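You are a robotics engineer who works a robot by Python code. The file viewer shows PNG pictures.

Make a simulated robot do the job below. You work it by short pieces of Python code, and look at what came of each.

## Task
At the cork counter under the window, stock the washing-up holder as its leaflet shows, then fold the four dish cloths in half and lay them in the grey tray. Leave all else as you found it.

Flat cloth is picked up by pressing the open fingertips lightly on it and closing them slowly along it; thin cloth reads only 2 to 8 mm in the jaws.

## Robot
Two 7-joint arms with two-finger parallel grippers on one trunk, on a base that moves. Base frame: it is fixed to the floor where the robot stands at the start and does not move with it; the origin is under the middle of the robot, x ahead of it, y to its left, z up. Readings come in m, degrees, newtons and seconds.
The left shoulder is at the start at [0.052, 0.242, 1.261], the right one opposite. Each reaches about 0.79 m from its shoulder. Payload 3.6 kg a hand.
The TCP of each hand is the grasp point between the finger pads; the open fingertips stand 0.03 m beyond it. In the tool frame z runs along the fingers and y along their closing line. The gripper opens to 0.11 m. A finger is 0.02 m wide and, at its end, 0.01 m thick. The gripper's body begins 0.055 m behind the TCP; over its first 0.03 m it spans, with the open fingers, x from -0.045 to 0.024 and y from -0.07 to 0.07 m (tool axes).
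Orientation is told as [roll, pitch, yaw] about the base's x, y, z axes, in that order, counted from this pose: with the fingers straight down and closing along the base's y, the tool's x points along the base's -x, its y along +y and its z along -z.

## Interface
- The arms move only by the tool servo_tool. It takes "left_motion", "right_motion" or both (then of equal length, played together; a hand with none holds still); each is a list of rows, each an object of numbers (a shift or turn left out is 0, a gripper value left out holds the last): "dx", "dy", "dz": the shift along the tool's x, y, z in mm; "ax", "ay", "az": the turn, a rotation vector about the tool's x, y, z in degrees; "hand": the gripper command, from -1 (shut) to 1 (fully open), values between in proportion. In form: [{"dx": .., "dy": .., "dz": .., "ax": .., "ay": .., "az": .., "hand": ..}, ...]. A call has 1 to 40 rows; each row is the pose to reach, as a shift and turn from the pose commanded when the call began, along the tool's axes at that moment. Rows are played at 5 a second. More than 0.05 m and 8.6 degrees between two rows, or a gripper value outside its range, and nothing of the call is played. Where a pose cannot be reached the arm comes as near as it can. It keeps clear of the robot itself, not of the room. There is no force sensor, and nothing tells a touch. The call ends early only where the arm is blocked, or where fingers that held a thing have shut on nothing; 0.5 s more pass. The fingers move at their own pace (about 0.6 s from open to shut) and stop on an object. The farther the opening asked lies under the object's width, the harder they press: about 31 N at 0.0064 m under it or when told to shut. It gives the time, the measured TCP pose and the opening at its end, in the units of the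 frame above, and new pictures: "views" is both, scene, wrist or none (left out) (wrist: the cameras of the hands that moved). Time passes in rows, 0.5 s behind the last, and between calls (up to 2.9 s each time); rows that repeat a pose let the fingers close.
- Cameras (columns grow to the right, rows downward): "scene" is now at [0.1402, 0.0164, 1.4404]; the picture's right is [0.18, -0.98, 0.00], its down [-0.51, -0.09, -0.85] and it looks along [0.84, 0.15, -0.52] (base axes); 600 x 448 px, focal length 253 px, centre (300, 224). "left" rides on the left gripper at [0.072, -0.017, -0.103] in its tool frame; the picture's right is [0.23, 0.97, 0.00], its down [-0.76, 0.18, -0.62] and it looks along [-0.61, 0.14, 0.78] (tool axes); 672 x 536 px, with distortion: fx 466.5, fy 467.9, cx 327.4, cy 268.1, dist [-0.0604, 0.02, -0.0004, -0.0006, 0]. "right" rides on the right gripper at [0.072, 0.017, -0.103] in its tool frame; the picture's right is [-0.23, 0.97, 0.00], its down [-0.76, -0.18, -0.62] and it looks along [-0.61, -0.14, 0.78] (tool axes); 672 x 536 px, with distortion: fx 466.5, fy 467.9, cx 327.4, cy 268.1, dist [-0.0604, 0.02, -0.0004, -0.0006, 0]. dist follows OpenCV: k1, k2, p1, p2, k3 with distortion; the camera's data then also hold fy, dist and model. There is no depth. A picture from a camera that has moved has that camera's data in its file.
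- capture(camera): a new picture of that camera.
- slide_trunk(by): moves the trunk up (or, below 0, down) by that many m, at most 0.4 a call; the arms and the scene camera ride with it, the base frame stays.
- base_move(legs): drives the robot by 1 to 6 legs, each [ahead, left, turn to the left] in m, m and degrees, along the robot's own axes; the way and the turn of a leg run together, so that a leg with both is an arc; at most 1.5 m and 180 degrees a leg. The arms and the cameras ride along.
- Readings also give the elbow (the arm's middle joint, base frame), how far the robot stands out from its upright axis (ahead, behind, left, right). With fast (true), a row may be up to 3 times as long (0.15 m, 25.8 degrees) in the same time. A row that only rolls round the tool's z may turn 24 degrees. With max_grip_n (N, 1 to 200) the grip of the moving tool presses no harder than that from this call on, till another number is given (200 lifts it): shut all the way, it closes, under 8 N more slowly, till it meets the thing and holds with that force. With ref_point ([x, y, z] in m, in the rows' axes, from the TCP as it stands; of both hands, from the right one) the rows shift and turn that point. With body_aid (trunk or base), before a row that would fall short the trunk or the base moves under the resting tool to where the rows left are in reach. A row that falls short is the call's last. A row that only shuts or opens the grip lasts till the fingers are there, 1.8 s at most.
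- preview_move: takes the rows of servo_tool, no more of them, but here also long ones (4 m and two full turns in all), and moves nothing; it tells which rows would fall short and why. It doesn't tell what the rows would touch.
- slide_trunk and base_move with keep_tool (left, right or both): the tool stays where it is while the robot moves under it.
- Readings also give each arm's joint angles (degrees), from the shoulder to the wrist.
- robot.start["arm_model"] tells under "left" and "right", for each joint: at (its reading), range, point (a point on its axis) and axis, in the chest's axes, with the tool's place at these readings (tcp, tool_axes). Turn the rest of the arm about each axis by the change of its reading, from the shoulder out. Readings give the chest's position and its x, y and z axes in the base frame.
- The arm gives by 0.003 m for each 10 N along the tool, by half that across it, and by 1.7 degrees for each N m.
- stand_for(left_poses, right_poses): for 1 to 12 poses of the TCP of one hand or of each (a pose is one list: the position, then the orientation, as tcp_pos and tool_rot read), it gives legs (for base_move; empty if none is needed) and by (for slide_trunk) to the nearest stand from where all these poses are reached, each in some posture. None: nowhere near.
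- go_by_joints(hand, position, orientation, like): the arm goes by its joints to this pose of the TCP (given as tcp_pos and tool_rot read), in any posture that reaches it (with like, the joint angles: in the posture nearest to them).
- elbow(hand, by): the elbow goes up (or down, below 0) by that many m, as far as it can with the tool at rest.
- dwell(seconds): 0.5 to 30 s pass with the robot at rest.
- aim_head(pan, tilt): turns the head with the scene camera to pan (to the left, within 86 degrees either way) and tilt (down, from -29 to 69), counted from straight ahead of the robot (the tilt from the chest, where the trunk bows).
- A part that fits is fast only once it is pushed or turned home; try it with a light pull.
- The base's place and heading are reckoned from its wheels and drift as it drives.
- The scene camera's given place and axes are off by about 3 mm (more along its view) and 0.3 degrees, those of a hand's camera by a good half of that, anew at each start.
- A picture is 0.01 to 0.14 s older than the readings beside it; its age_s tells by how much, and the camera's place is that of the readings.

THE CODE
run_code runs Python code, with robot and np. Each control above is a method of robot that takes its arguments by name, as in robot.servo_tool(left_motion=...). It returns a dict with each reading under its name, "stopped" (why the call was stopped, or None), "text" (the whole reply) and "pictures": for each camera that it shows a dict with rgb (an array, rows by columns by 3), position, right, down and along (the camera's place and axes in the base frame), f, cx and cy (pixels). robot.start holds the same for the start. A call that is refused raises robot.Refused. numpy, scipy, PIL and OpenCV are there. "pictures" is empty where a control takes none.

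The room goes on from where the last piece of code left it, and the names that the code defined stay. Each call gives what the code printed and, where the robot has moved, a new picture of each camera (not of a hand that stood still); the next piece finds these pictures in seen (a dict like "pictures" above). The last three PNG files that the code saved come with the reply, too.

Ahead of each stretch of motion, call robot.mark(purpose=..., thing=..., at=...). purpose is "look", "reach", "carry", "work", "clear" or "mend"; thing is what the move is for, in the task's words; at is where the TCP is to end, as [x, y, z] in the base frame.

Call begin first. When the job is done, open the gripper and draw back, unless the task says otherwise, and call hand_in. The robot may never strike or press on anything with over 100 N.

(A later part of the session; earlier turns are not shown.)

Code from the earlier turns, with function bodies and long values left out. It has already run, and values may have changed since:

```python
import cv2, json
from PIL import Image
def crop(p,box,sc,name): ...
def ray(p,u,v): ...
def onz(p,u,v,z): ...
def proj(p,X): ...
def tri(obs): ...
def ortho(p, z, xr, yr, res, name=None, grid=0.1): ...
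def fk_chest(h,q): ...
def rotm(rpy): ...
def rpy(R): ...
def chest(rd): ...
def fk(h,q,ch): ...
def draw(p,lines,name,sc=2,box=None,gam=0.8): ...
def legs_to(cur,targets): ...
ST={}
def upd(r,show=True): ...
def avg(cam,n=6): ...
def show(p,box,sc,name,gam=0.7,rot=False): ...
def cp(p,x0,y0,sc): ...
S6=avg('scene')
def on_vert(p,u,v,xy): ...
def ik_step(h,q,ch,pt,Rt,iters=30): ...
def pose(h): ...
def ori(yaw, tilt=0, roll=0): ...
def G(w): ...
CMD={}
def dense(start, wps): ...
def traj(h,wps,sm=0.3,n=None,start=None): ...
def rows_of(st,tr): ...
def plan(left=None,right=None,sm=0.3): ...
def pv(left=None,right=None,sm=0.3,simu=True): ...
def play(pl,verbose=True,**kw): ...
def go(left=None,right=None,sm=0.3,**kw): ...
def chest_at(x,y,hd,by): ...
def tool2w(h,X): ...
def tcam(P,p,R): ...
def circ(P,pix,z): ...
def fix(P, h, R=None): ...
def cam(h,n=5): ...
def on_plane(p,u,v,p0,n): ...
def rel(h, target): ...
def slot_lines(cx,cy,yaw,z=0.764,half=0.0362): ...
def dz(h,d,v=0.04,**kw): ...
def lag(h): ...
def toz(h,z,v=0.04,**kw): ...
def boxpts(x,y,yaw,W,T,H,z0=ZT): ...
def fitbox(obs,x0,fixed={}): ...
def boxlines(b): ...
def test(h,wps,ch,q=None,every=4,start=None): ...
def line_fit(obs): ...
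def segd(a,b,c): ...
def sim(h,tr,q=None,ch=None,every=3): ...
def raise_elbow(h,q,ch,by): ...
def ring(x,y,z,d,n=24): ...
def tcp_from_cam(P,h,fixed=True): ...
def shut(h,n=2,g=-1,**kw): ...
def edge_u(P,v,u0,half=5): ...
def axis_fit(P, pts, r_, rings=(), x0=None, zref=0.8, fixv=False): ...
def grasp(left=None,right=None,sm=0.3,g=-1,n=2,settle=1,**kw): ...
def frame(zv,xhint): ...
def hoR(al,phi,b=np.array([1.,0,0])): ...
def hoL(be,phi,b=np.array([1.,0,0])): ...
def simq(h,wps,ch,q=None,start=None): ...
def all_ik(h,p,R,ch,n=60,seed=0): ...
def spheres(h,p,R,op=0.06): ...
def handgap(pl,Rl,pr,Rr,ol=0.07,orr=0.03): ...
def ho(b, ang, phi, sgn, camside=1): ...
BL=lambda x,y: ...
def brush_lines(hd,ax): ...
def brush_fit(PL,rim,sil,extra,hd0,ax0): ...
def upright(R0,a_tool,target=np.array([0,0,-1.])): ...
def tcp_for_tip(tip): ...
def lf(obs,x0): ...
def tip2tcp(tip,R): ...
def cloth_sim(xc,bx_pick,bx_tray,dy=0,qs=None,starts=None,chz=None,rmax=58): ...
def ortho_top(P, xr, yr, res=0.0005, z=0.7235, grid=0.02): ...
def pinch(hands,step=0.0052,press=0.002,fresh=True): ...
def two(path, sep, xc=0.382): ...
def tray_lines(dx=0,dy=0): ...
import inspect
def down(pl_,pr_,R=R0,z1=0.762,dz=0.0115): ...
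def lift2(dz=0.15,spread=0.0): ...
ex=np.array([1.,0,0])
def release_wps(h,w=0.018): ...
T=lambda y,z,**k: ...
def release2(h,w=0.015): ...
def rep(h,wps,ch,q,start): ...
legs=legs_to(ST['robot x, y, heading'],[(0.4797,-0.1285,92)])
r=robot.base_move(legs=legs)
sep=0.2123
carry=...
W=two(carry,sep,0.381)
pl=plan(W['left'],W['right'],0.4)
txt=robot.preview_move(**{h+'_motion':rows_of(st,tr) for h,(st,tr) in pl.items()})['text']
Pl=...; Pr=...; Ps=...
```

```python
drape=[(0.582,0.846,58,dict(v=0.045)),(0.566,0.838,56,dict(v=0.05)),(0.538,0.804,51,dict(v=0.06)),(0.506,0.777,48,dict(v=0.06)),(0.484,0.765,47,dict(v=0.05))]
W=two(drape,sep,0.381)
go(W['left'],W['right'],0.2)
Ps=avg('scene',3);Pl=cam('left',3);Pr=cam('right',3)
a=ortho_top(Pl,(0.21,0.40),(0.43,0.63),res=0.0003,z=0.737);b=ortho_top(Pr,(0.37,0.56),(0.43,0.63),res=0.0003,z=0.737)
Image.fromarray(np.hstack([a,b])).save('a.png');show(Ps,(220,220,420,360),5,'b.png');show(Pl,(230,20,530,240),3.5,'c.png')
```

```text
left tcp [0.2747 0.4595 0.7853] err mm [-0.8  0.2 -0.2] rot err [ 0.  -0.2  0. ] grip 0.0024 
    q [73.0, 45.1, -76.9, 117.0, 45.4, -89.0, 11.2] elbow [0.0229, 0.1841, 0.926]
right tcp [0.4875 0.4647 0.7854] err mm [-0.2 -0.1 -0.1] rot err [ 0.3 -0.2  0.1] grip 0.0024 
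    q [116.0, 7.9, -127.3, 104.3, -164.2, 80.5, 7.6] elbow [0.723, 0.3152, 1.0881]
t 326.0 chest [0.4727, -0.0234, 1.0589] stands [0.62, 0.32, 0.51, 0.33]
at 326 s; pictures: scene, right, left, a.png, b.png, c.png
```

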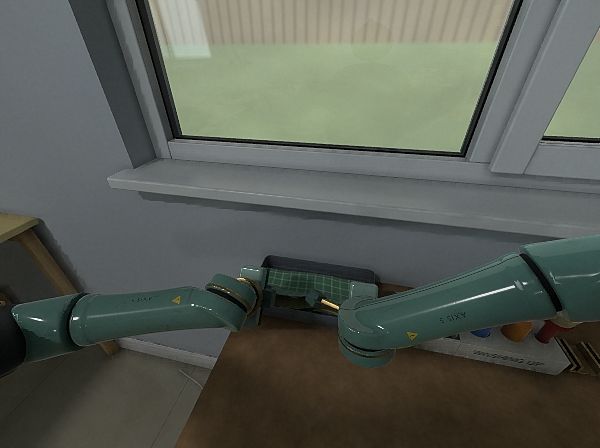

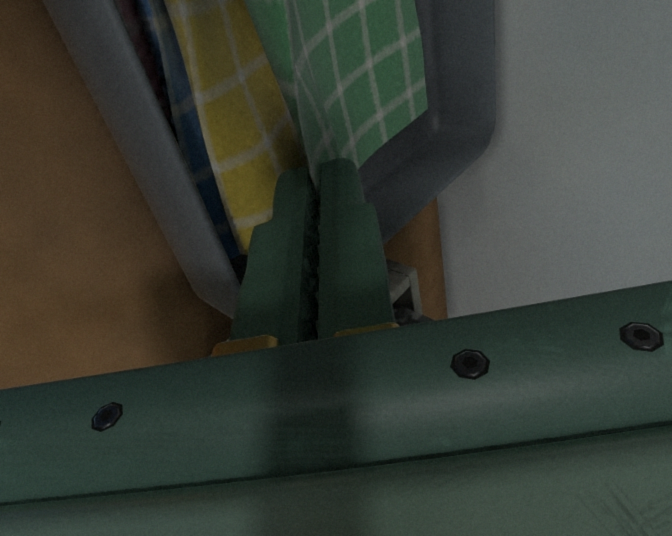

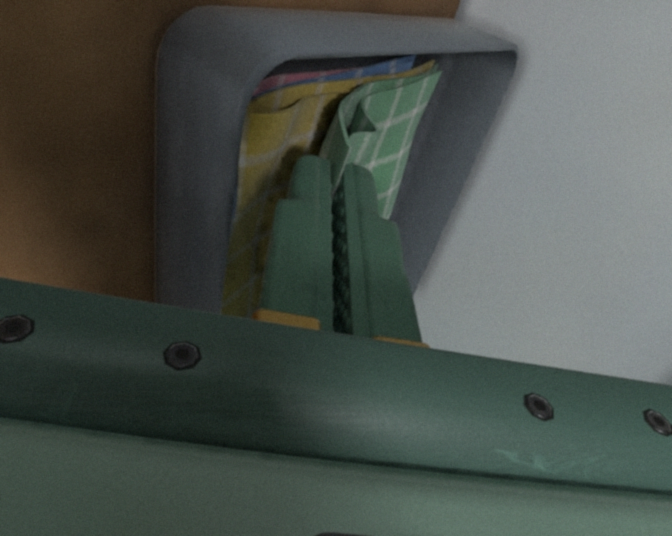

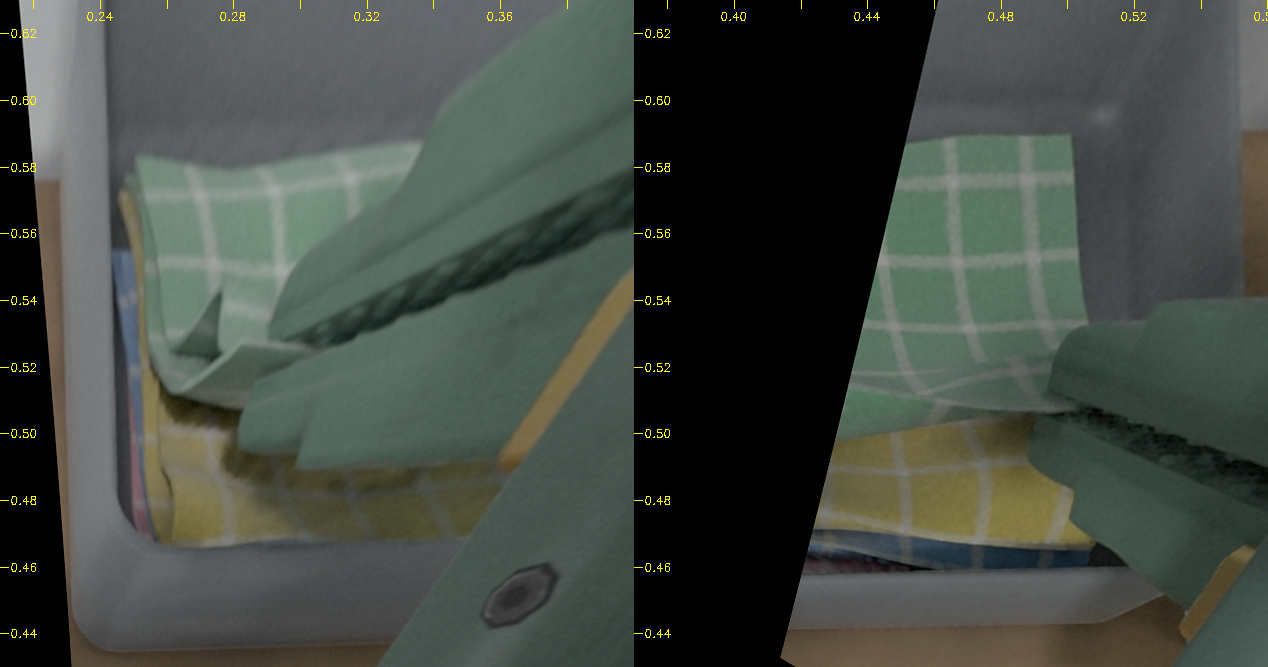

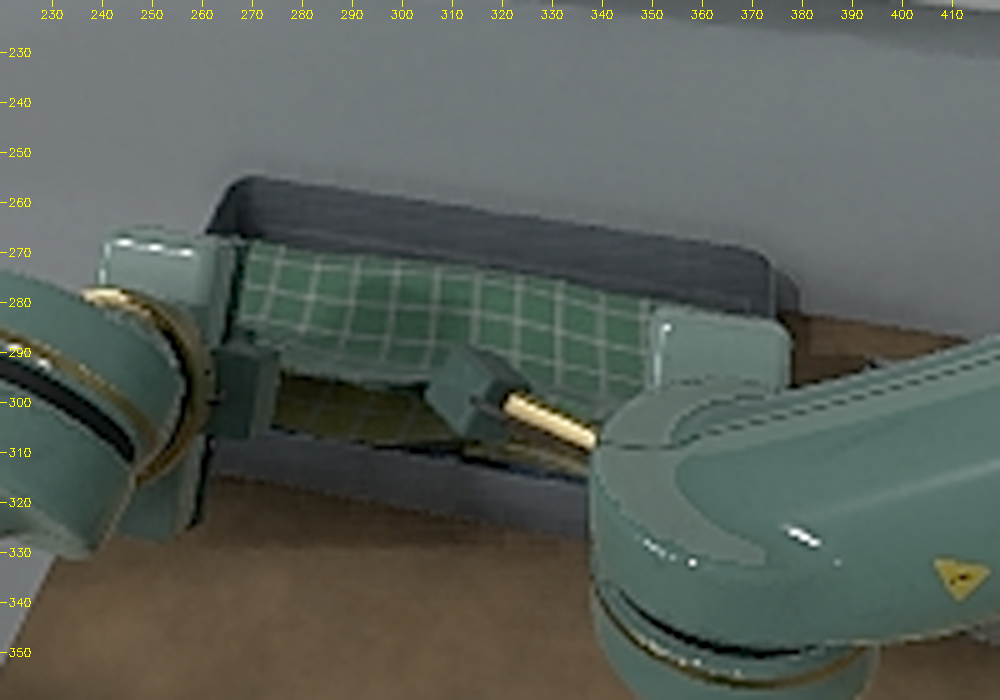

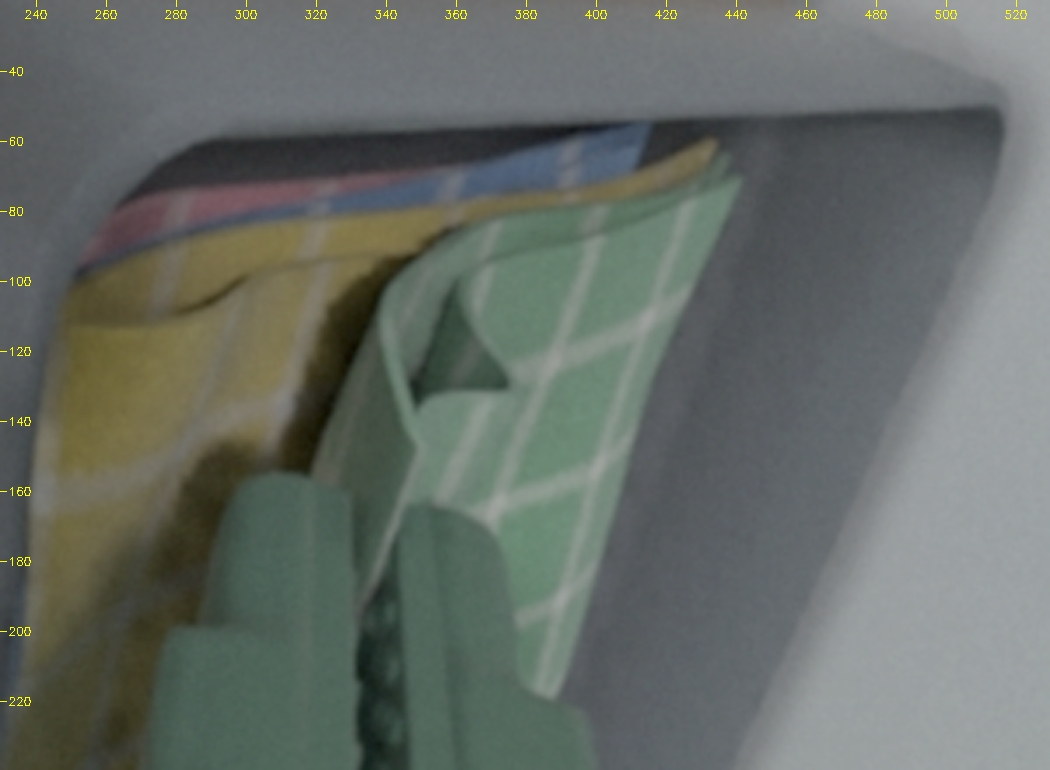

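```python
robot.mark(purpose='clear',thing='green dish cloth',at=[0.488,0.415,0.85])
r=go(release2('left'),release2('right'),0.2)
Ps=avg('scene',3);Pl=cam('left',3);Pr=cam('right',3)
a=ortho_top(Pl,(0.21,0.40),(0.43,0.63),res=0.0003,z=0.739);b=ortho_top(Pr,(0.37,0.56),(0.43,0.63),res=0.0003,z=0.739)
Image.fromarray(np.hstack([a,b])).save('a.png');show(Ps,(220,220,420,360),5,'b.png')
a=show(Pl,(250,0,580,330),2,None);b=show(Pr,(220,0,550,330),2,None);Image.fromarray(np.hstack([a,b])).save('c.png')
```

```text
left tcp [0.2744 0.4095 0.8501] err mm [-1.1  0.2 -0.4] rot err [ 0.1 -0.1 -0.2] grip 0.0303 
    q [84.9, 46.6, -71.9, 123.2, 87.5, -109.9, 15.8] elbow [0.0151, 0.2007, 0.9761]
right tcp [0.487  0.4148 0.8507] err mm [-0.7 -0.   0.2] rot err [ 0.3 -0.2  0.1] grip 0.0306 
    q [124.3, 13.8, -115.6, 109.8, -133.4, 80.7, -10.5] elbow [0.7531, 0.3029, 1.136]
t 328.8 chest [0.4727, -0.0235, 1.059] stands [0.58, 0.32, 0.52, 0.35]
at 329 s; pictures: scene, right, left, a.png, b.png, c.png
```

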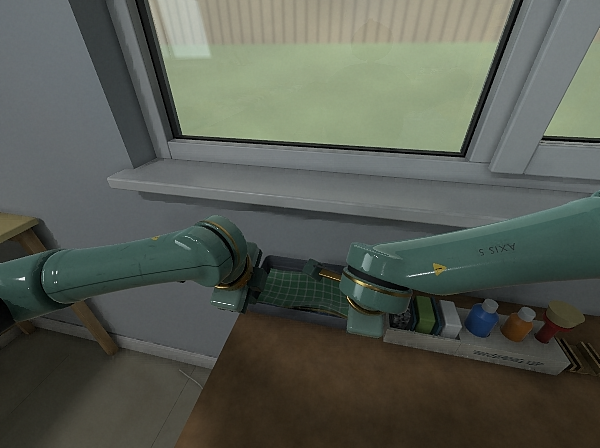

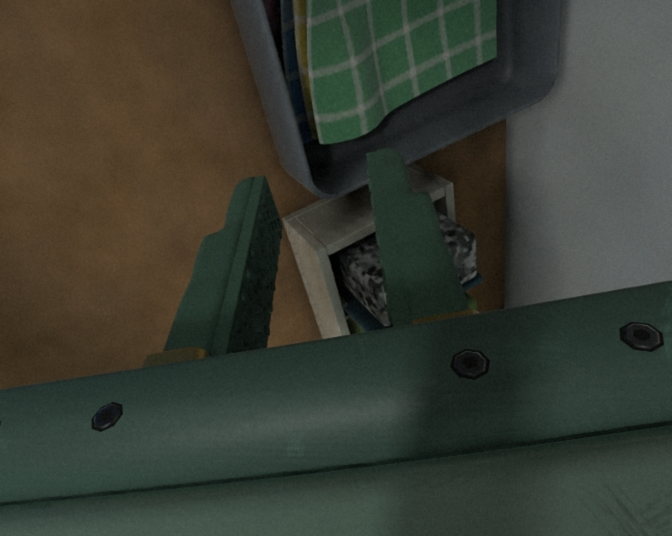

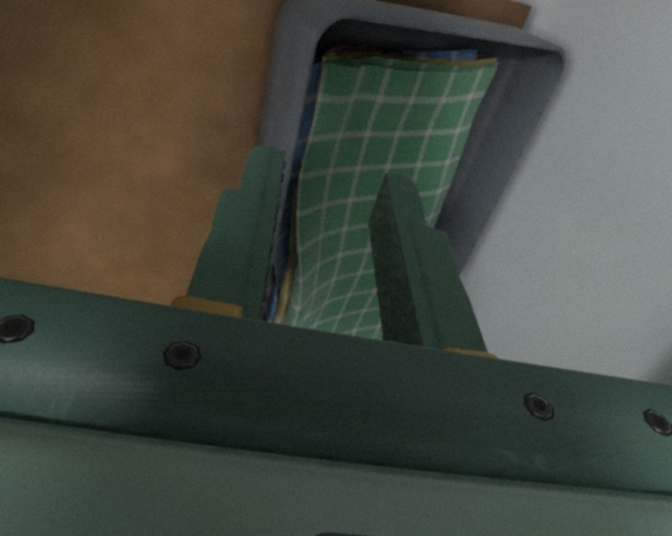

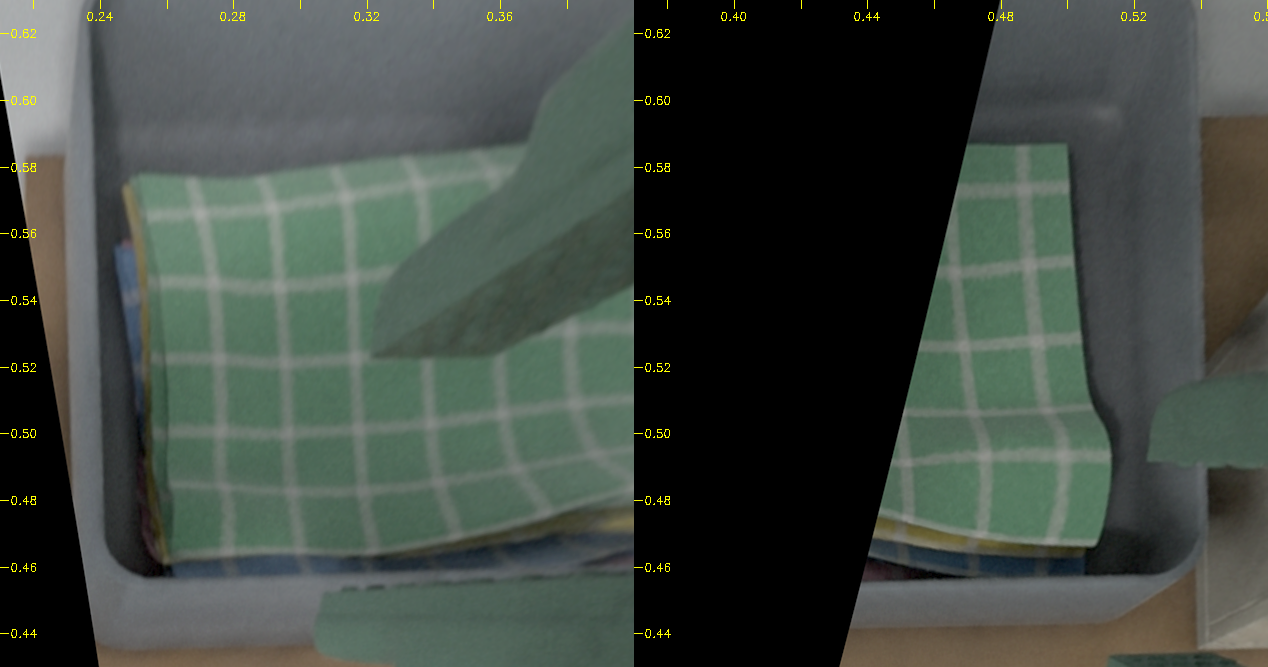

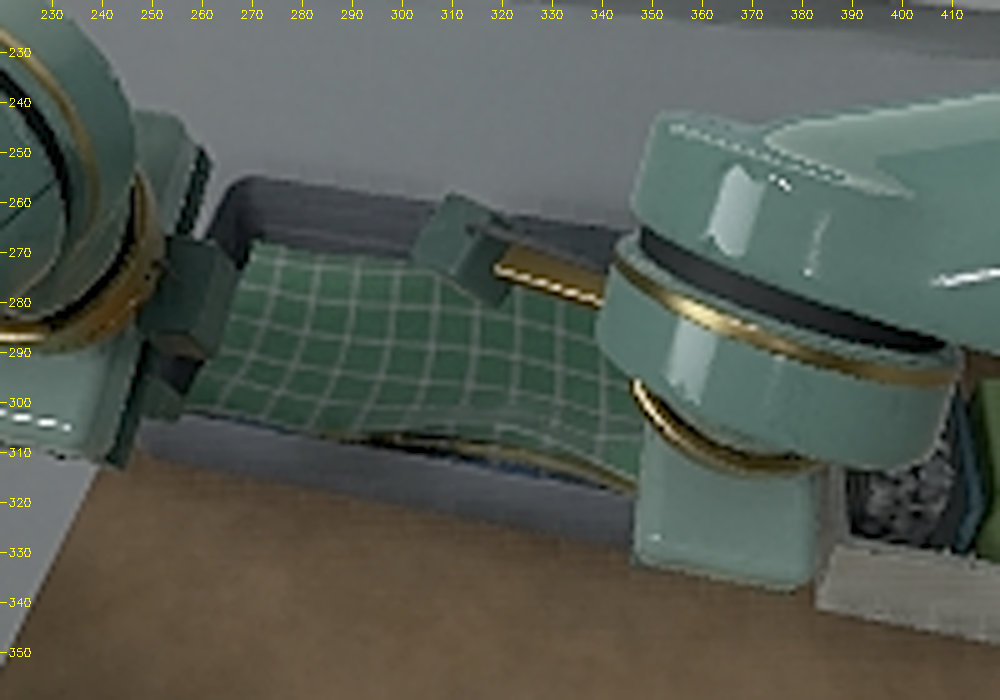

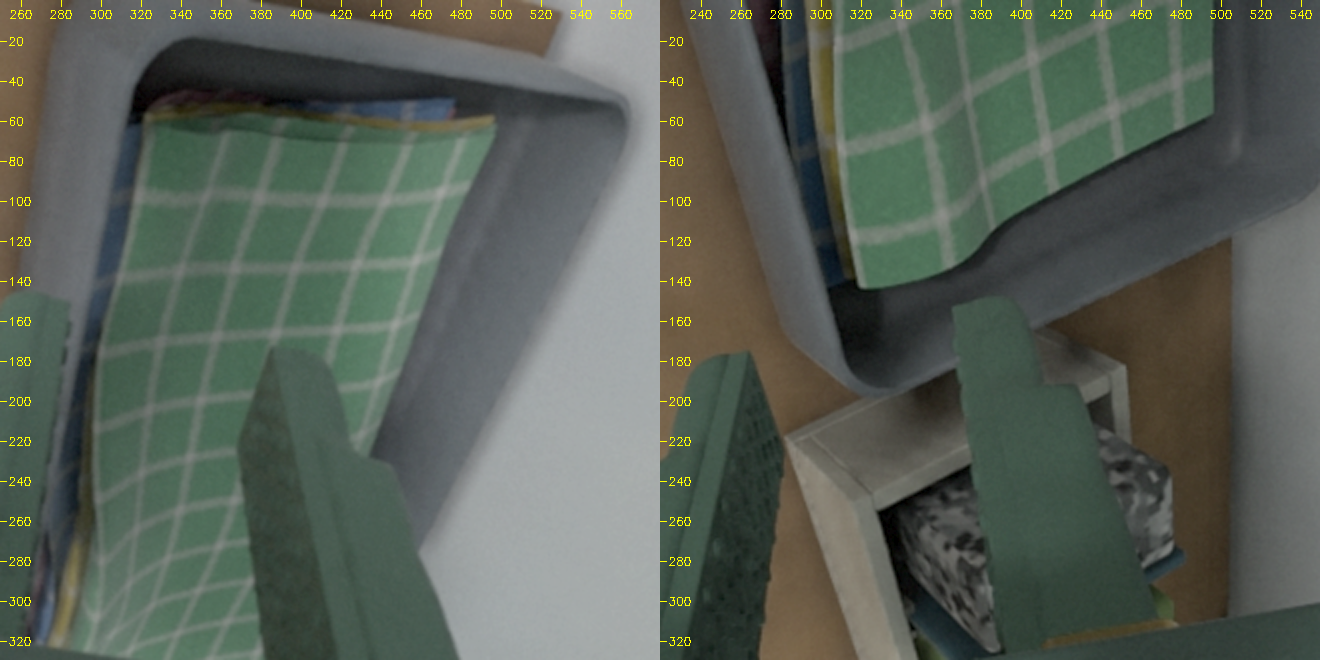

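```python
show(Pl,(250,150,420,330),6,'a.png');show(Ps,(250,280,360,330),10,'b.png')
# fold line of the green cloth: cross the two cameras' outlines
A=[(322,62),(315,95),(308,138),(301,175),(298,213),(298,255),(297,285),(297,305)]
B=np.array([(258,300.5),(270,303),(285,305.5),(295,305),(305,305),(315,305.5),(325,307.5),(335,311),(346,316)])
for u,v in A:
    o,d=ray(Pl,u,v);ts=np.linspace(0.1,0.4,1500);P=o+ts[:,None]*d;P=P[(P[:,2]>0.725)&(P[:,2]<0.79)]
    uv=proj(Ps,P+[-0.001,0.001,0]);e=uv[:,1]-np.interp(uv[:,0],B[:,0],B[:,1]);i=np.argmin(abs(e));print(P[i].round(4),e[i].round(2),e[[0,-1]].round(1))
```

```text
[0.2582 0.4546 0.7505] 0.01 [-4.3  1.6]
[0.2714 0.4525 0.7548] 0.0 [-3.4  1.4]
[0.2974 0.461  0.7438] 0.0 [-2.5  1.1]
[0.3191 0.4628 0.7427] 0.0 [-2.8  1.7]
[0.34   0.4636 0.7477] -0.01 [-3.9  2.8]
[0.3684 0.4692 0.7502] -0.0 [-5.7  2.5]
[0.3975 0.4774 0.7459] -0.0 [-5.   0.3]
[0.4156 0.4813 0.7466] -1.62 [-4.8 -2.9]
at 329 s; pictures: a.png, b.png
```

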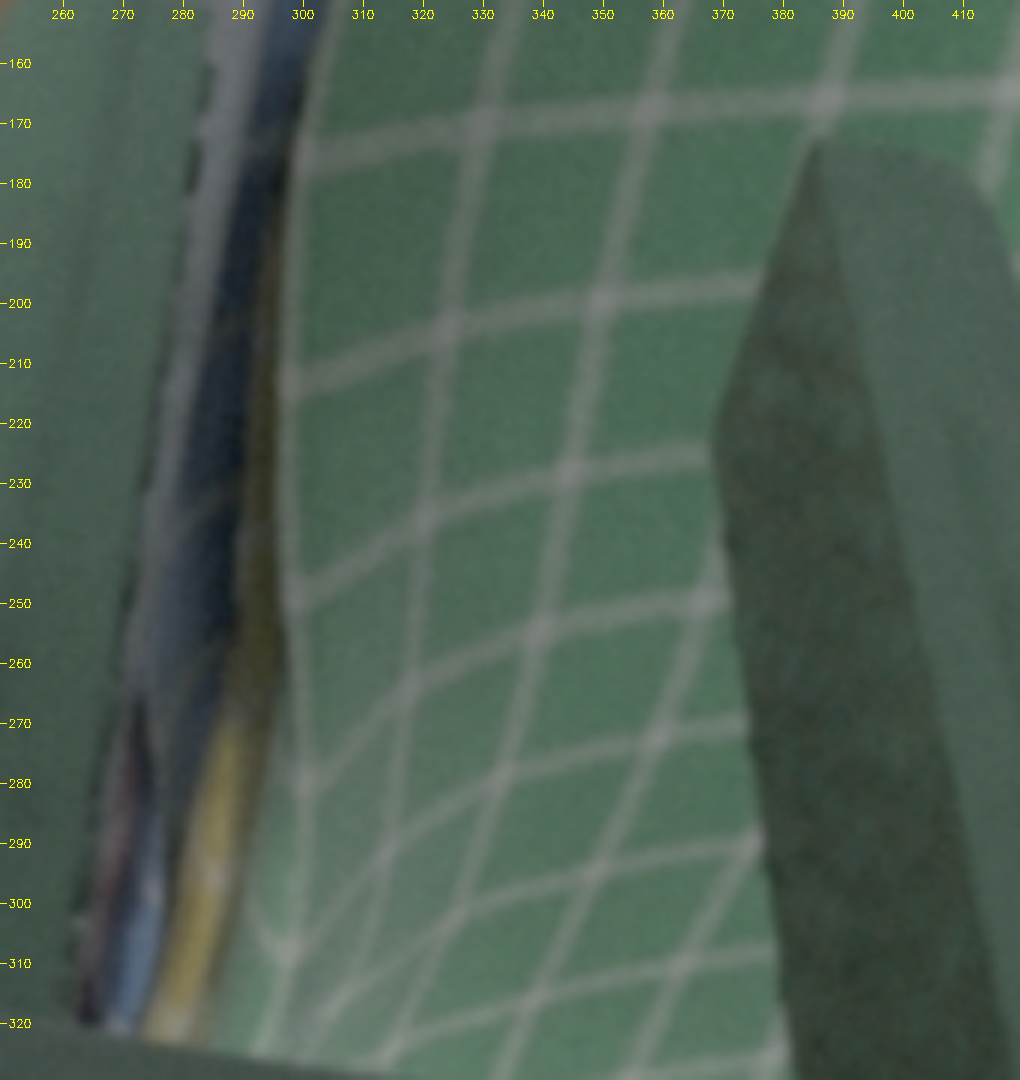

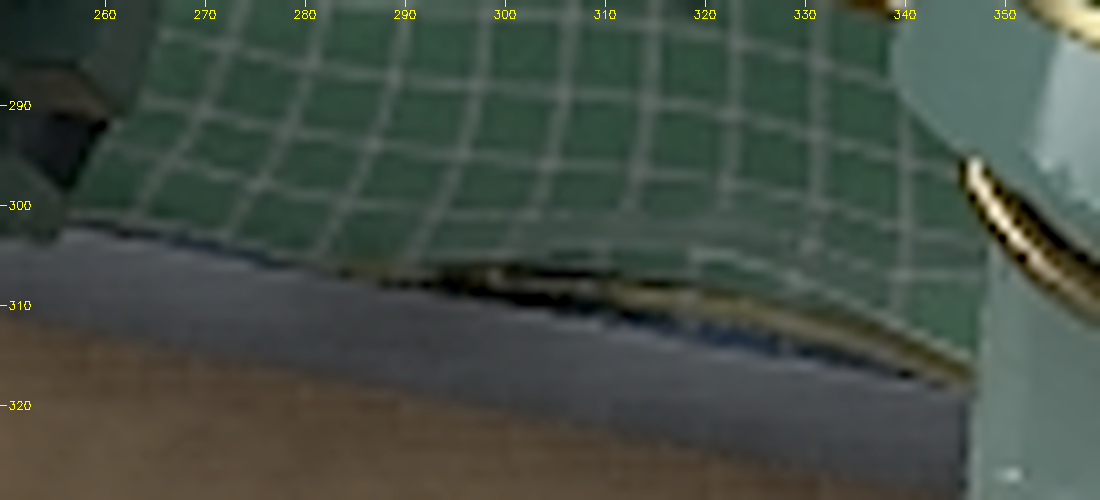

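```python
robot.mark(purpose='clear',thing='dish cloths in the grey tray',at=[0.72,0.27,0.90])
Wl=[dict(p=[0.262,0.36,0.88],R=ori(1,0,15),g=G(0.06),v=0.15),dict(p=[0.22,0.28,0.91],R=ori(1,0,0),g=1,v=0.15)]
Wr=[dict(p=[0.53,0.355,0.885],R=ori(1,0,15),g=G(0.06),v=0.17),dict(p=[0.74,0.27,0.91],R=ori(1,0,0),g=1,v=0.2)]
pl=plan(Wl,Wr,0.35)
txt=robot.preview_move(**{h+'_motion':rows_of(st,tr) for h,(st,tr) in pl.items()})['text'];print(txt)
if 'every row is in reach' in txt:
    play(pl)
    Ps=avg('scene',6);show(Ps,(220,220,600,400),3.2,'a.png')
    Image.fromarray(ortho_top(Ps,(0.2,0.58),(0.41,0.65),res=0.0004,z=0.742)).save('b.png')
```

```text
every row is in reach
left tcp [0.2189 0.2799 0.9098] err mm [-1.1 -0.1 -0.2] rot err [ 0.3 -0.2 -0.1] grip 0.1102 
    q [103.1, 61.7, -76.3, 132.5, 138.2, -122.4, 22.4] elbow [-0.0369, 0.15, 1.0521]
right tcp [0.7391 0.2693 0.9101] err mm [-0.9 -0.7  0.1] rot err [-0.   0.1 -0. ] grip 0.1074 
    q [145.2, 68.6, -122.5, 137.8, -108.6, 99.9, -55.1] elbow [0.991, 0.1291, 1.1289]
t 331.2 chest [0.4726, -0.0241, 1.0608] stands [0.48, 0.32, 0.57, 0.59]
at 331 s; pictures: scene, right, left, a.png, b.png
```

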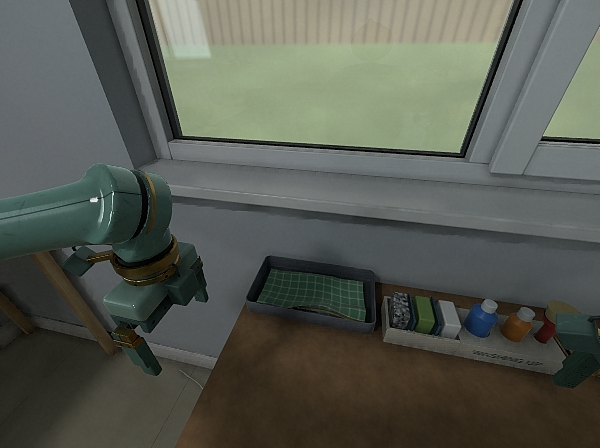

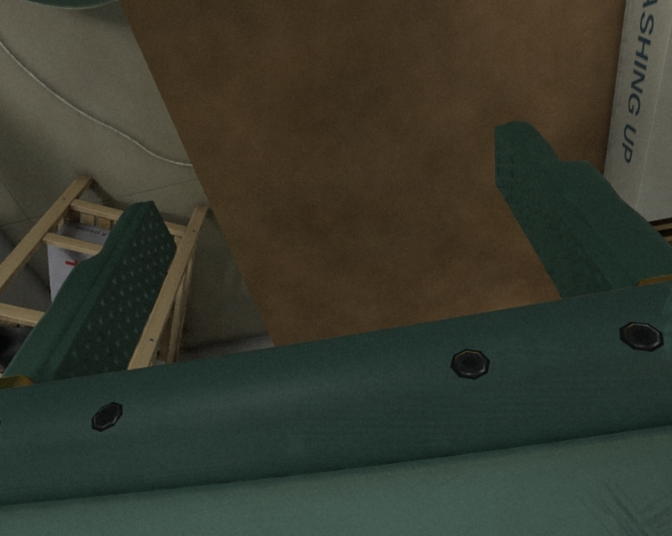

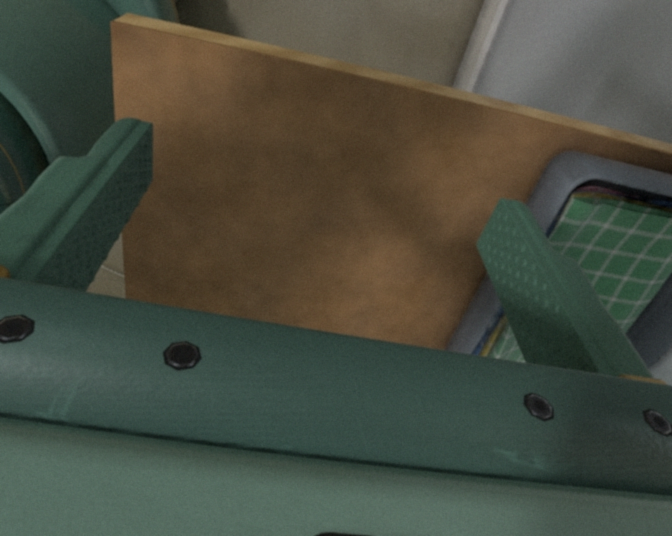

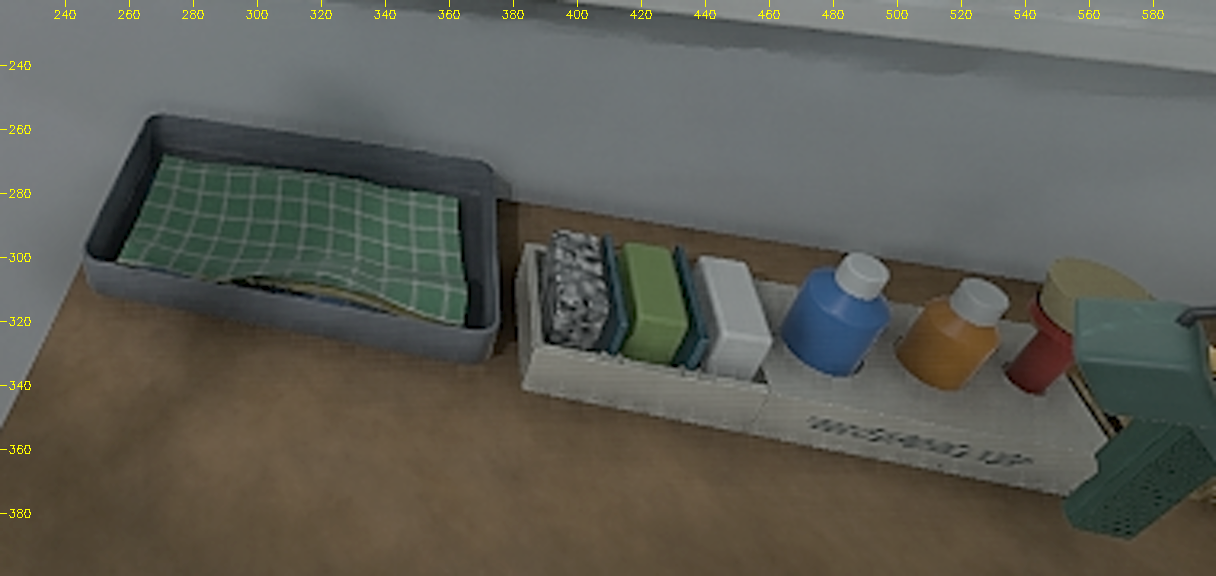

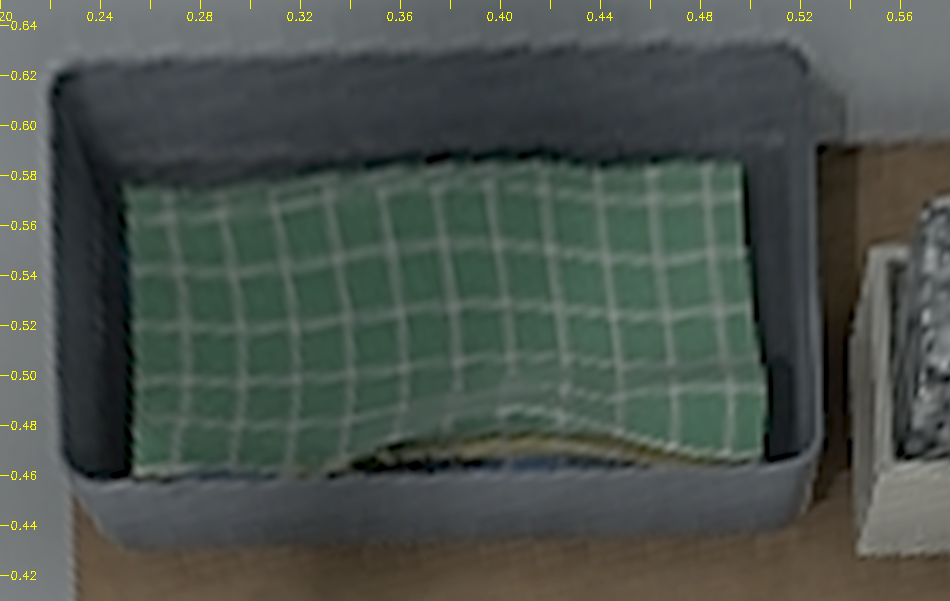

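```python
import os,glob,time
print([(f,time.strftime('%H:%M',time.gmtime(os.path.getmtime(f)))) for f in sorted(glob.glob('*.png'),key=os.path.getmtime)])
pics={k:v for k,v in globals().items() if isinstance(v,dict) and 'rgb' in v}
for k,v in pics.items(): print(k,v['rgb'].shape,np.round(v['position'],2),np.round(v['along'],2))
```

```text
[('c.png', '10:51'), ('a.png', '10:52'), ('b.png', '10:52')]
S0 (448, 600, 3) [0.14 0.02 1.44] [ 0.84  0.15 -0.52]
L0 (536, 672, 3) [0.27 0.4  1.08] [ 0.61  0.14 -0.78]
S1 (448, 600, 3) [0.1  0.04 1.4 ] [ 0.38  0.27 -0.88]
S2 (448, 600, 3) [ 0.1  -0.06  1.42] [ 0.46 -0.54 -0.71]
S3 (448, 600, 3) [ 0.48 -0.06  1.43] [ 0.58  0.56 -0.59]
L3 (536, 672, 3) [0.3  0.32 1.08] [ 0.34  0.53 -0.78]
R3 (536, 672, 3) [0.63 0.16 1.1 ] [ 0.54  0.32 -0.78]
S4 (448, 600, 3) [0.66 0.   1.43] [-0.03  0.81 -0.59]
L4 (536, 672, 3) [0.25 0.12 1.08] [-0.16  0.61 -0.78]
R4 (536, 672, 3) [0.6  0.26 1.1 ] [ 0.13  0.61 -0.78]
R5 (536, 672, 3) [0.6  0.26 1.  ] [ 0.12  0.61 -0.78]
S5 (448, 600, 3) [0.65 0.04 1.33] [-0.03  0.81 -0.59]
L5 (536, 672, 3) [0.25 0.12 0.98] [-0.16  0.61 -0.78]
S6 (448, 600, 3) [0.71 0.02 1.36] [ 0.58  0.74 -0.34]
R7 (536, 672, 3) [0.64 0.28 1.  ] [ 0.12  0.61 -0.78]
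S7 (448, 600, 3) [0.71 0.11 1.23] [ 0.14  0.8  -0.59]
L7 (536, 672, 3) [0.29 0.14 0.98] [-0.16  0.61 -0.78]
R8 (536, 672, 3) [0.9  0.37 0.93] [ 0.11  0.84 -0.53]
S8 (448, 600, 3) [0.71 0.11 1.23] [ 0.14  0.8  -0.59]
P_ (536, 672, 3) [0.9  0.37 0.93] [ 0.11  0.84 -0.53]
R7c (536, 672, 3) [0.64 0.28 1.  ] [ 0.12  0.61 -0.78]
R8c (536, 672, 3) [0.9  0.37 0.93] [ 0.11  0.84 -0.53]
R9 (536, 672, 3) [0.88 0.38 0.87] [ 0.14  0.84 -0.53]
R10 (536, 672, 3) [0.6  0.36 0.94] [ 0.13  0.84 -0.53]
R11 (536, 672, 3) [0.58 0.38 0.92] [ 0.13  0.84 -0.53]
R12 (536, 672, 3) [0.58 0.38 0.88] [ 0.13  0.84 -0.53]
R13 (536, 672, 3) [0.58 0.38 0.87] [ 0.13  0.84 -0.53]
R14 (536, 672, 3) [0.58 0.38 0.87] [ 0.13  0.84 -0.52]
R15 (536, 672, 3) [0.58 0.38 0.87] [ 0.13  0.84 -0.53]
R16 (536, 672, 3) [0.58 0.38 0.87] [ 0.13  0.84 -0.53]
R17 (536, 672, 3) [0.58 0.38 0.87] [ 0.13  0.84 -0.53]
R18 (536, 672, 3) [0.58 0.38 0.87] [ 0.13  0.84 -0.53]
R19 (536, 672, 3) [0.58 0.38 0.87] [ 0.13  0.84 -0.52]
R20 (536, 672, 3) [0.93 0.39 0.91] [ 0.13  0.84 -0.53]
R21 (536, 672, 3) [0.63 0.38 0.92] [ 0.13  0.84 -0.53]
R22 (536, 672, 3) [0.63 0.38 0.87] [ 0.13  0.84 -0.52]
R23 (536, 672, 3) [0.63 0.38 0.87] [ 0.13  0.84 -0.52]
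R24 (536, 672, 3) [0.64 0.36 0.93] [ 0.13  0.84 -0.53]
L25 (536, 672, 3) [0.29 0.14 0.91] [-0.16  0.61 -0.78]
S25 (448, 600, 3) [0.71 0.15 1.15] [ 0.14  0.8  -0.59]
R26 (536, 672, 3) [1.15 0.51 0.97] [ 0.55 -0.3  -0.78]
R27 (536, 672, 3) [1.16 0.53 0.91] [ 0.55 -0.31 -0.78]
R28 (536, 672, 3) [0.59 0.5  0.96] [ 0.61 -0.13 -0.78]
R29 (536, 672, 3) [0.59 0.51 0.92] [ 0.61 -0.13 -0.78]
R30 (536, 672, 3) [1.22 0.47 0.96] [ 0.68  0.09 -0.73]
R31 (536, 672, 3) [1.23 0.48 0.9 ] [ 0.68  0.09 -0.72]
R32 (536, 672, 3) [1.15 0.41 0.97] [ 0.68  0.09 -0.73]
R33 (536, 672, 3) [1.15 0.41 0.97] [ 0.68  0.09 -0.73]
R34 (536, 672, 3) [1.21 0.46 0.9 ] [ 0.68  0.09 -0.73]
R35 (536, 672, 3) [0.53 0.42 0.97] [ 0.68 -0.13 -0.72]
R36 (536, 672, 3) [0.54 0.51 0.91] [ 0.68 -0.13 -0.73]
R37 (536, 672, 3) [0.62 0.44 0.98] [ 0.64 -0.14 -0.76]
S37 (448, 600, 3) [0.61 0.14 1.15] [ 0.14  0.8  -0.59]
R38 (536, 672, 3) [1.23 0.27 0.97] [ 0.54 -0.25 -0.8 ]
R39 (536, 672, 3) [1.25 0.26 0.91] [ 0.53 -0.27 -0.8 ]
R40 (536, 672, 3) [0.5  0.42 0.97] [ 0.58 -0.13 -0.8 ]
R41 (536, 672, 3) [0.51 0.51 0.92] [ 0.58 -0.13 -0.8 ]
R42 (536, 672, 3) [0.96 0.39 0.9 ] [ 0.3   0.86 -0.4 ]
R43 (536, 672, 3) [0.96 0.42 0.86] [ 0.3   0.86 -0.4 ]
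R44 (536, 672, 3) [0.73 0.34 0.93] [ 0.18  0.9  -0.4 ]
Rn (536, 672, 3) [0.73 0.34 0.93] [ 0.18  0.9  -0.4 ]
R45 (536, 672, 3) [0.72 0.36 0.94] [ 0.18  0.9  -0.4 ]
R46 (536, 672, 3) [0.7  0.37 0.92] [ 0.18  0.9  -0.4 ]
R47 (536, 672, 3) [0.71 0.37 0.89] [ 0.17  0.9  -0.4 ]
R48 (536, 672, 3) [1.21 0.34 0.94] [ 0.78 -0.18 -0.6 ]
R49 (536, 672, 3) [1.22 0.34 0.88] [ 0.78 -0.18 -0.6 ]
R50 (536, 672, 3) [0.74 0.39 0.94] [ 0.57  0.56 -0.6 ]
R51 (536, 672, 3) [0.72 0.42 0.89] [ 0.57  0.57 -0.6 ]
R52 (536, 672, 3) [0.73 0.37 0.97] [ 0.57  0.57 -0.6 ]
L53 (536, 672, 3) [0.3  0.13 0.91] [-0.16  0.61 -0.78]
R54 (536, 672, 3) [1.03 0.38 0.93] [ 0.58  0.72 -0.37]
L54 (536, 672, 3) [0.43 0.26 0.98] [ 0.24  0.71 -0.67]
R55 (536, 672, 3) [1.05 0.41 0.89] [ 0.58  0.72 -0.37]
L56 (536, 672, 3) [0.59 0.31 1.05] [ 0.44  0.58 -0.69]
R56 (536, 672, 3) [0.89 0.41 1.02] [-0.56 -0.2  -0.8 ]
L57 (536, 672, 3) [0.65 0.33 1.02] [ 0.44  0.57 -0.69]
R57 (536, 672, 3) [0.89 0.41 1.02] [-0.56 -0.2  -0.8 ]
L58 (536, 672, 3) [0.65 0.33 1.02] [ 0.44  0.57 -0.69]
R58 (536, 672, 3) [1.03 0.4  1.05] [-0.56 -0.2  -0.8 ]
S58 (448, 600, 3) [0.72 0.15 1.15] [ 0.14  0.8  -0.59]
L59 (536, 672, 3) [0.77 0.41 0.96] [ 0.58  0.69 -0.44]
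R59 (536, 672, 3) [1.03 0.41 1.05] [-0.56 -0.2  -0.8 ]
S59 (448, 600, 3) [0.72 0.15 1.15] [ 0.14  0.8  -0.59]
L60 (536, 672, 3) [0.77 0.41 0.91] [ 0.58  0.69 -0.44]
R60 (536, 672, 3) [1.03 0.41 1.05] [-0.56 -0.2  -0.8 ]
S61 (448, 600, 3) [0.72 0.15 1.15] [ 0.14  0.8  -0.59]
L54c (536, 672, 3) [0.43 0.27 0.98] [ 0.24  0.71 -0.67]
L3c (536, 672, 3) [0.3  0.32 1.08] [ 0.34  0.53 -0.78]
S62 (448, 600, 3) [0.72 0.1  1.22] [ 0.16  0.73 -0.67]
L62 (536, 672, 3) [0.73 0.34 0.96] [ 0.58  0.69 -0.44]
L63 (536, 672, 3) [0.72 0.29 0.93] [ 0.6   0.16 -0.78]
R63 (536, 672, 3) [0.93 0.33 0.93] [ 0.61 -0.12 -0.78]
L64 (536, 672, 3) [0.73 0.29 0.86] [ 0.6   0.15 -0.78]
R64 (536, 672, 3) [0.94 0.32 0.86] [ 0.61 -0.12 -0.78]
L65 (536, 672, 3) [0.73 0.29 0.86] [ 0.61  0.15 -0.78]
R65 (536, 672, 3) [0.93 0.32 0.86] [ 0.61 -0.12 -0.78]
L66 (536, 672, 3) [0.72 0.29 1.  ] [ 0.61  0.15 -0.78]
R66 (536, 672, 3) [0.94 0.32 1.01] [ 0.61 -0.13 -0.78]
S66 (448, 600, 3) [0.72 0.1  1.22] [ 0.16  0.73 -0.67]
L67 (536, 672, 3) [0.5  0.28 1.01] [ 0.6   0.14 -0.78]
R67 (536, 672, 3) [0.71 0.32 1.01] [ 0.61 -0.13 -0.78]
S67 (448, 600, 3) [0.45 0.1  1.23] [-0.2   0.81 -0.56]
L68 (536, 672, 3) [0.21 0.44 0.91] [ 0.58  0.77 -0.27]
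R68 (536, 672, 3) [0.42 0.47 0.94] [ 0.59  0.62 -0.52]
S68 (448, 600, 3) [0.45 0.1  1.23] [-0.2   0.81 -0.56]
L69 (536, 672, 3) [0.21 0.43 0.87] [ 0.6   0.32 -0.73]
R69 (536, 672, 3) [0.42 0.47 0.88] [ 0.61  0.04 -0.79]
S69 (448, 600, 3) [0.45 0.1  1.23] [-0.2   0.81 -0.56]
Ps (448, 600, 3) [0.45 0.1  1.23] [-0.2   0.81 -0.56]
Pl (536, 672, 3) [0.21 0.34 0.93] [ 0.6   0.51 -0.62]
Pr (536, 672, 3) [0.41 0.38 0.95] [ 0.6   0.26 -0.75]
at 331 s; pictures: none, as the robot has not moved
```

```python
ims=[]
for k in('S6','S3','R48','R38'):
    ims.append(cv2.resize(globals()[k]['rgb'],(600,448)))
Image.fromarray(np.vstack([np.hstack(ims[:2]),np.hstack(ims[2:])])).save('a.png')
uv=proj(S6,np.array([[1.48,0.5,0.8]]))[0];print(uv)
u,v=uv.astype(int);show(S6,(max(u-70,0),max(v-70,0),min(u+70,600),min(v+60,448)),8,'b.png')
```

```text
[380.0522 284.4218]
at 331 s; pictures: a.png, b.png
```

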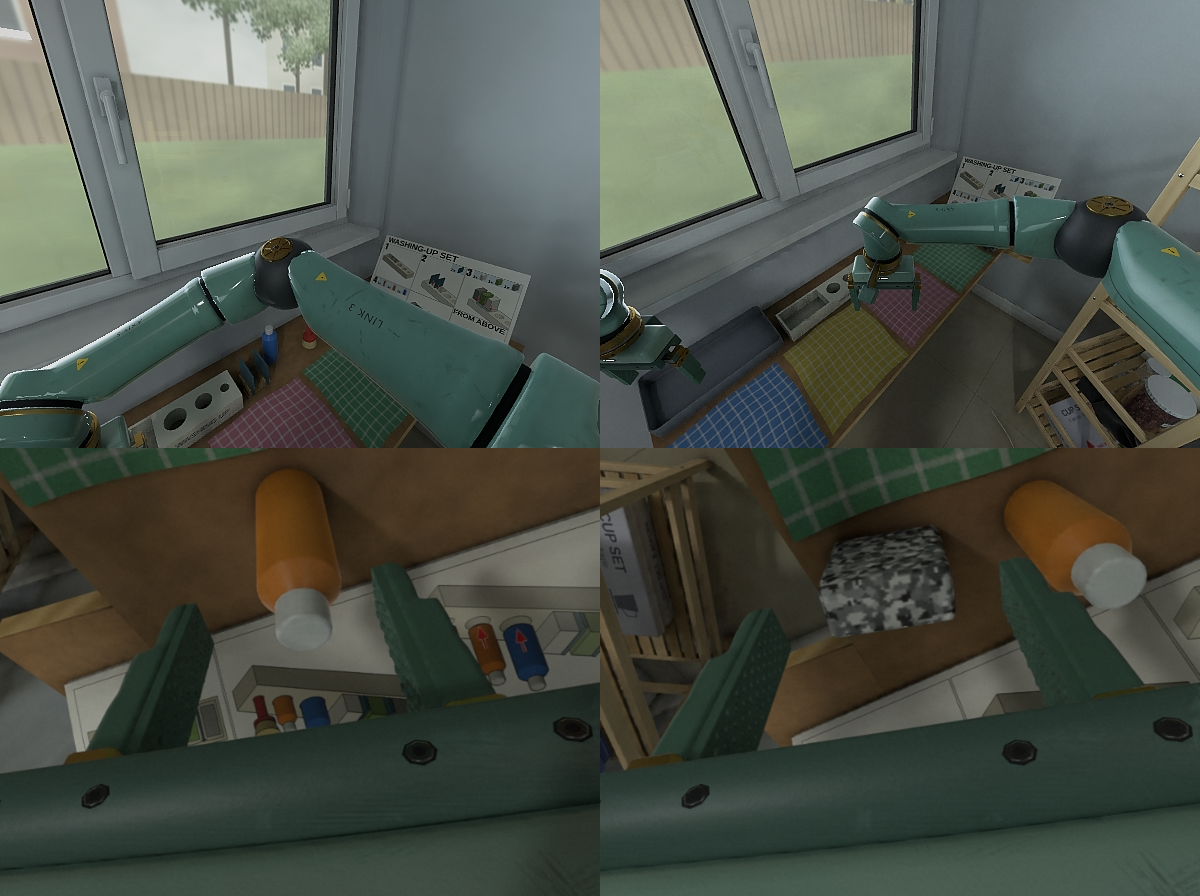

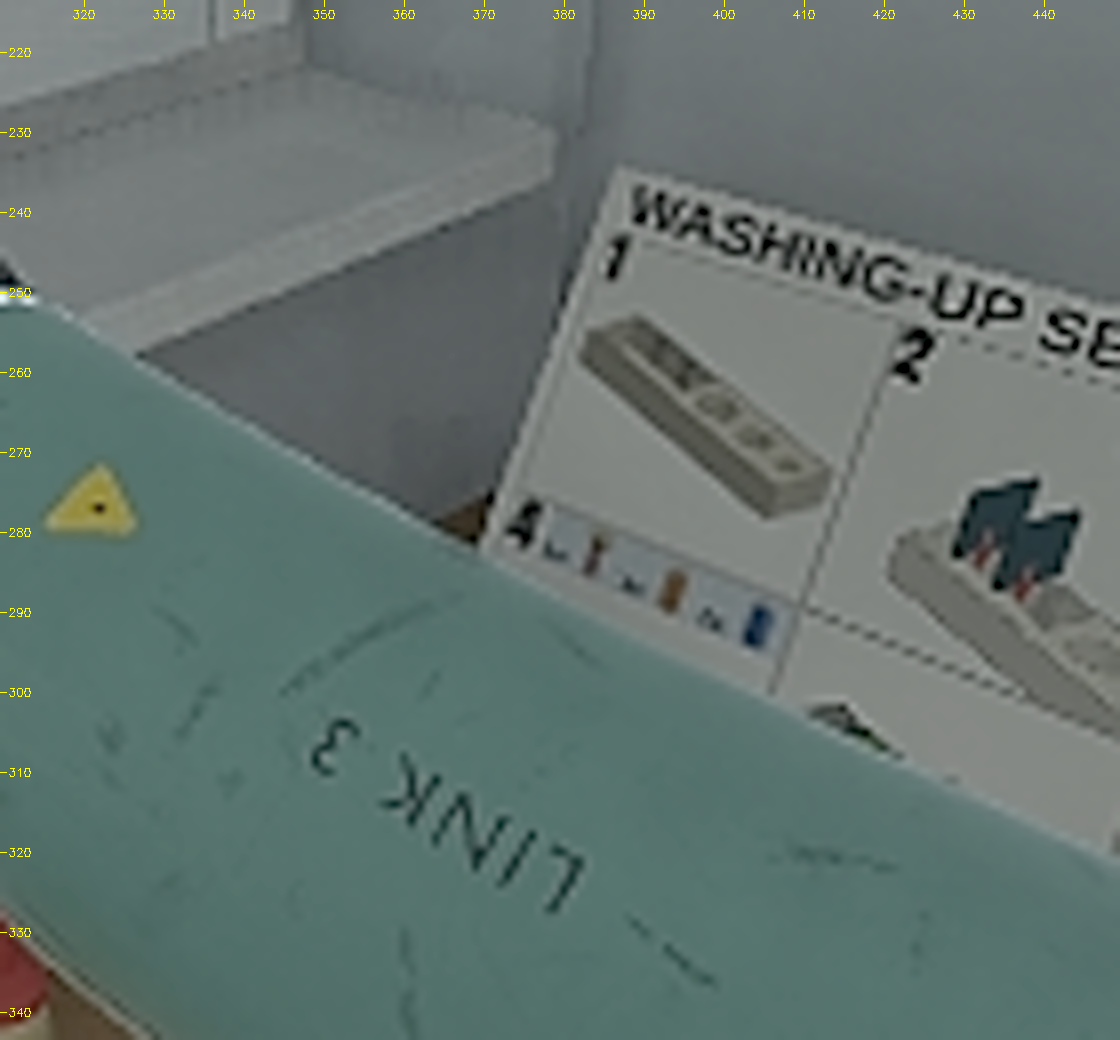

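Request:
hand_in()

```text
Handed in.
```

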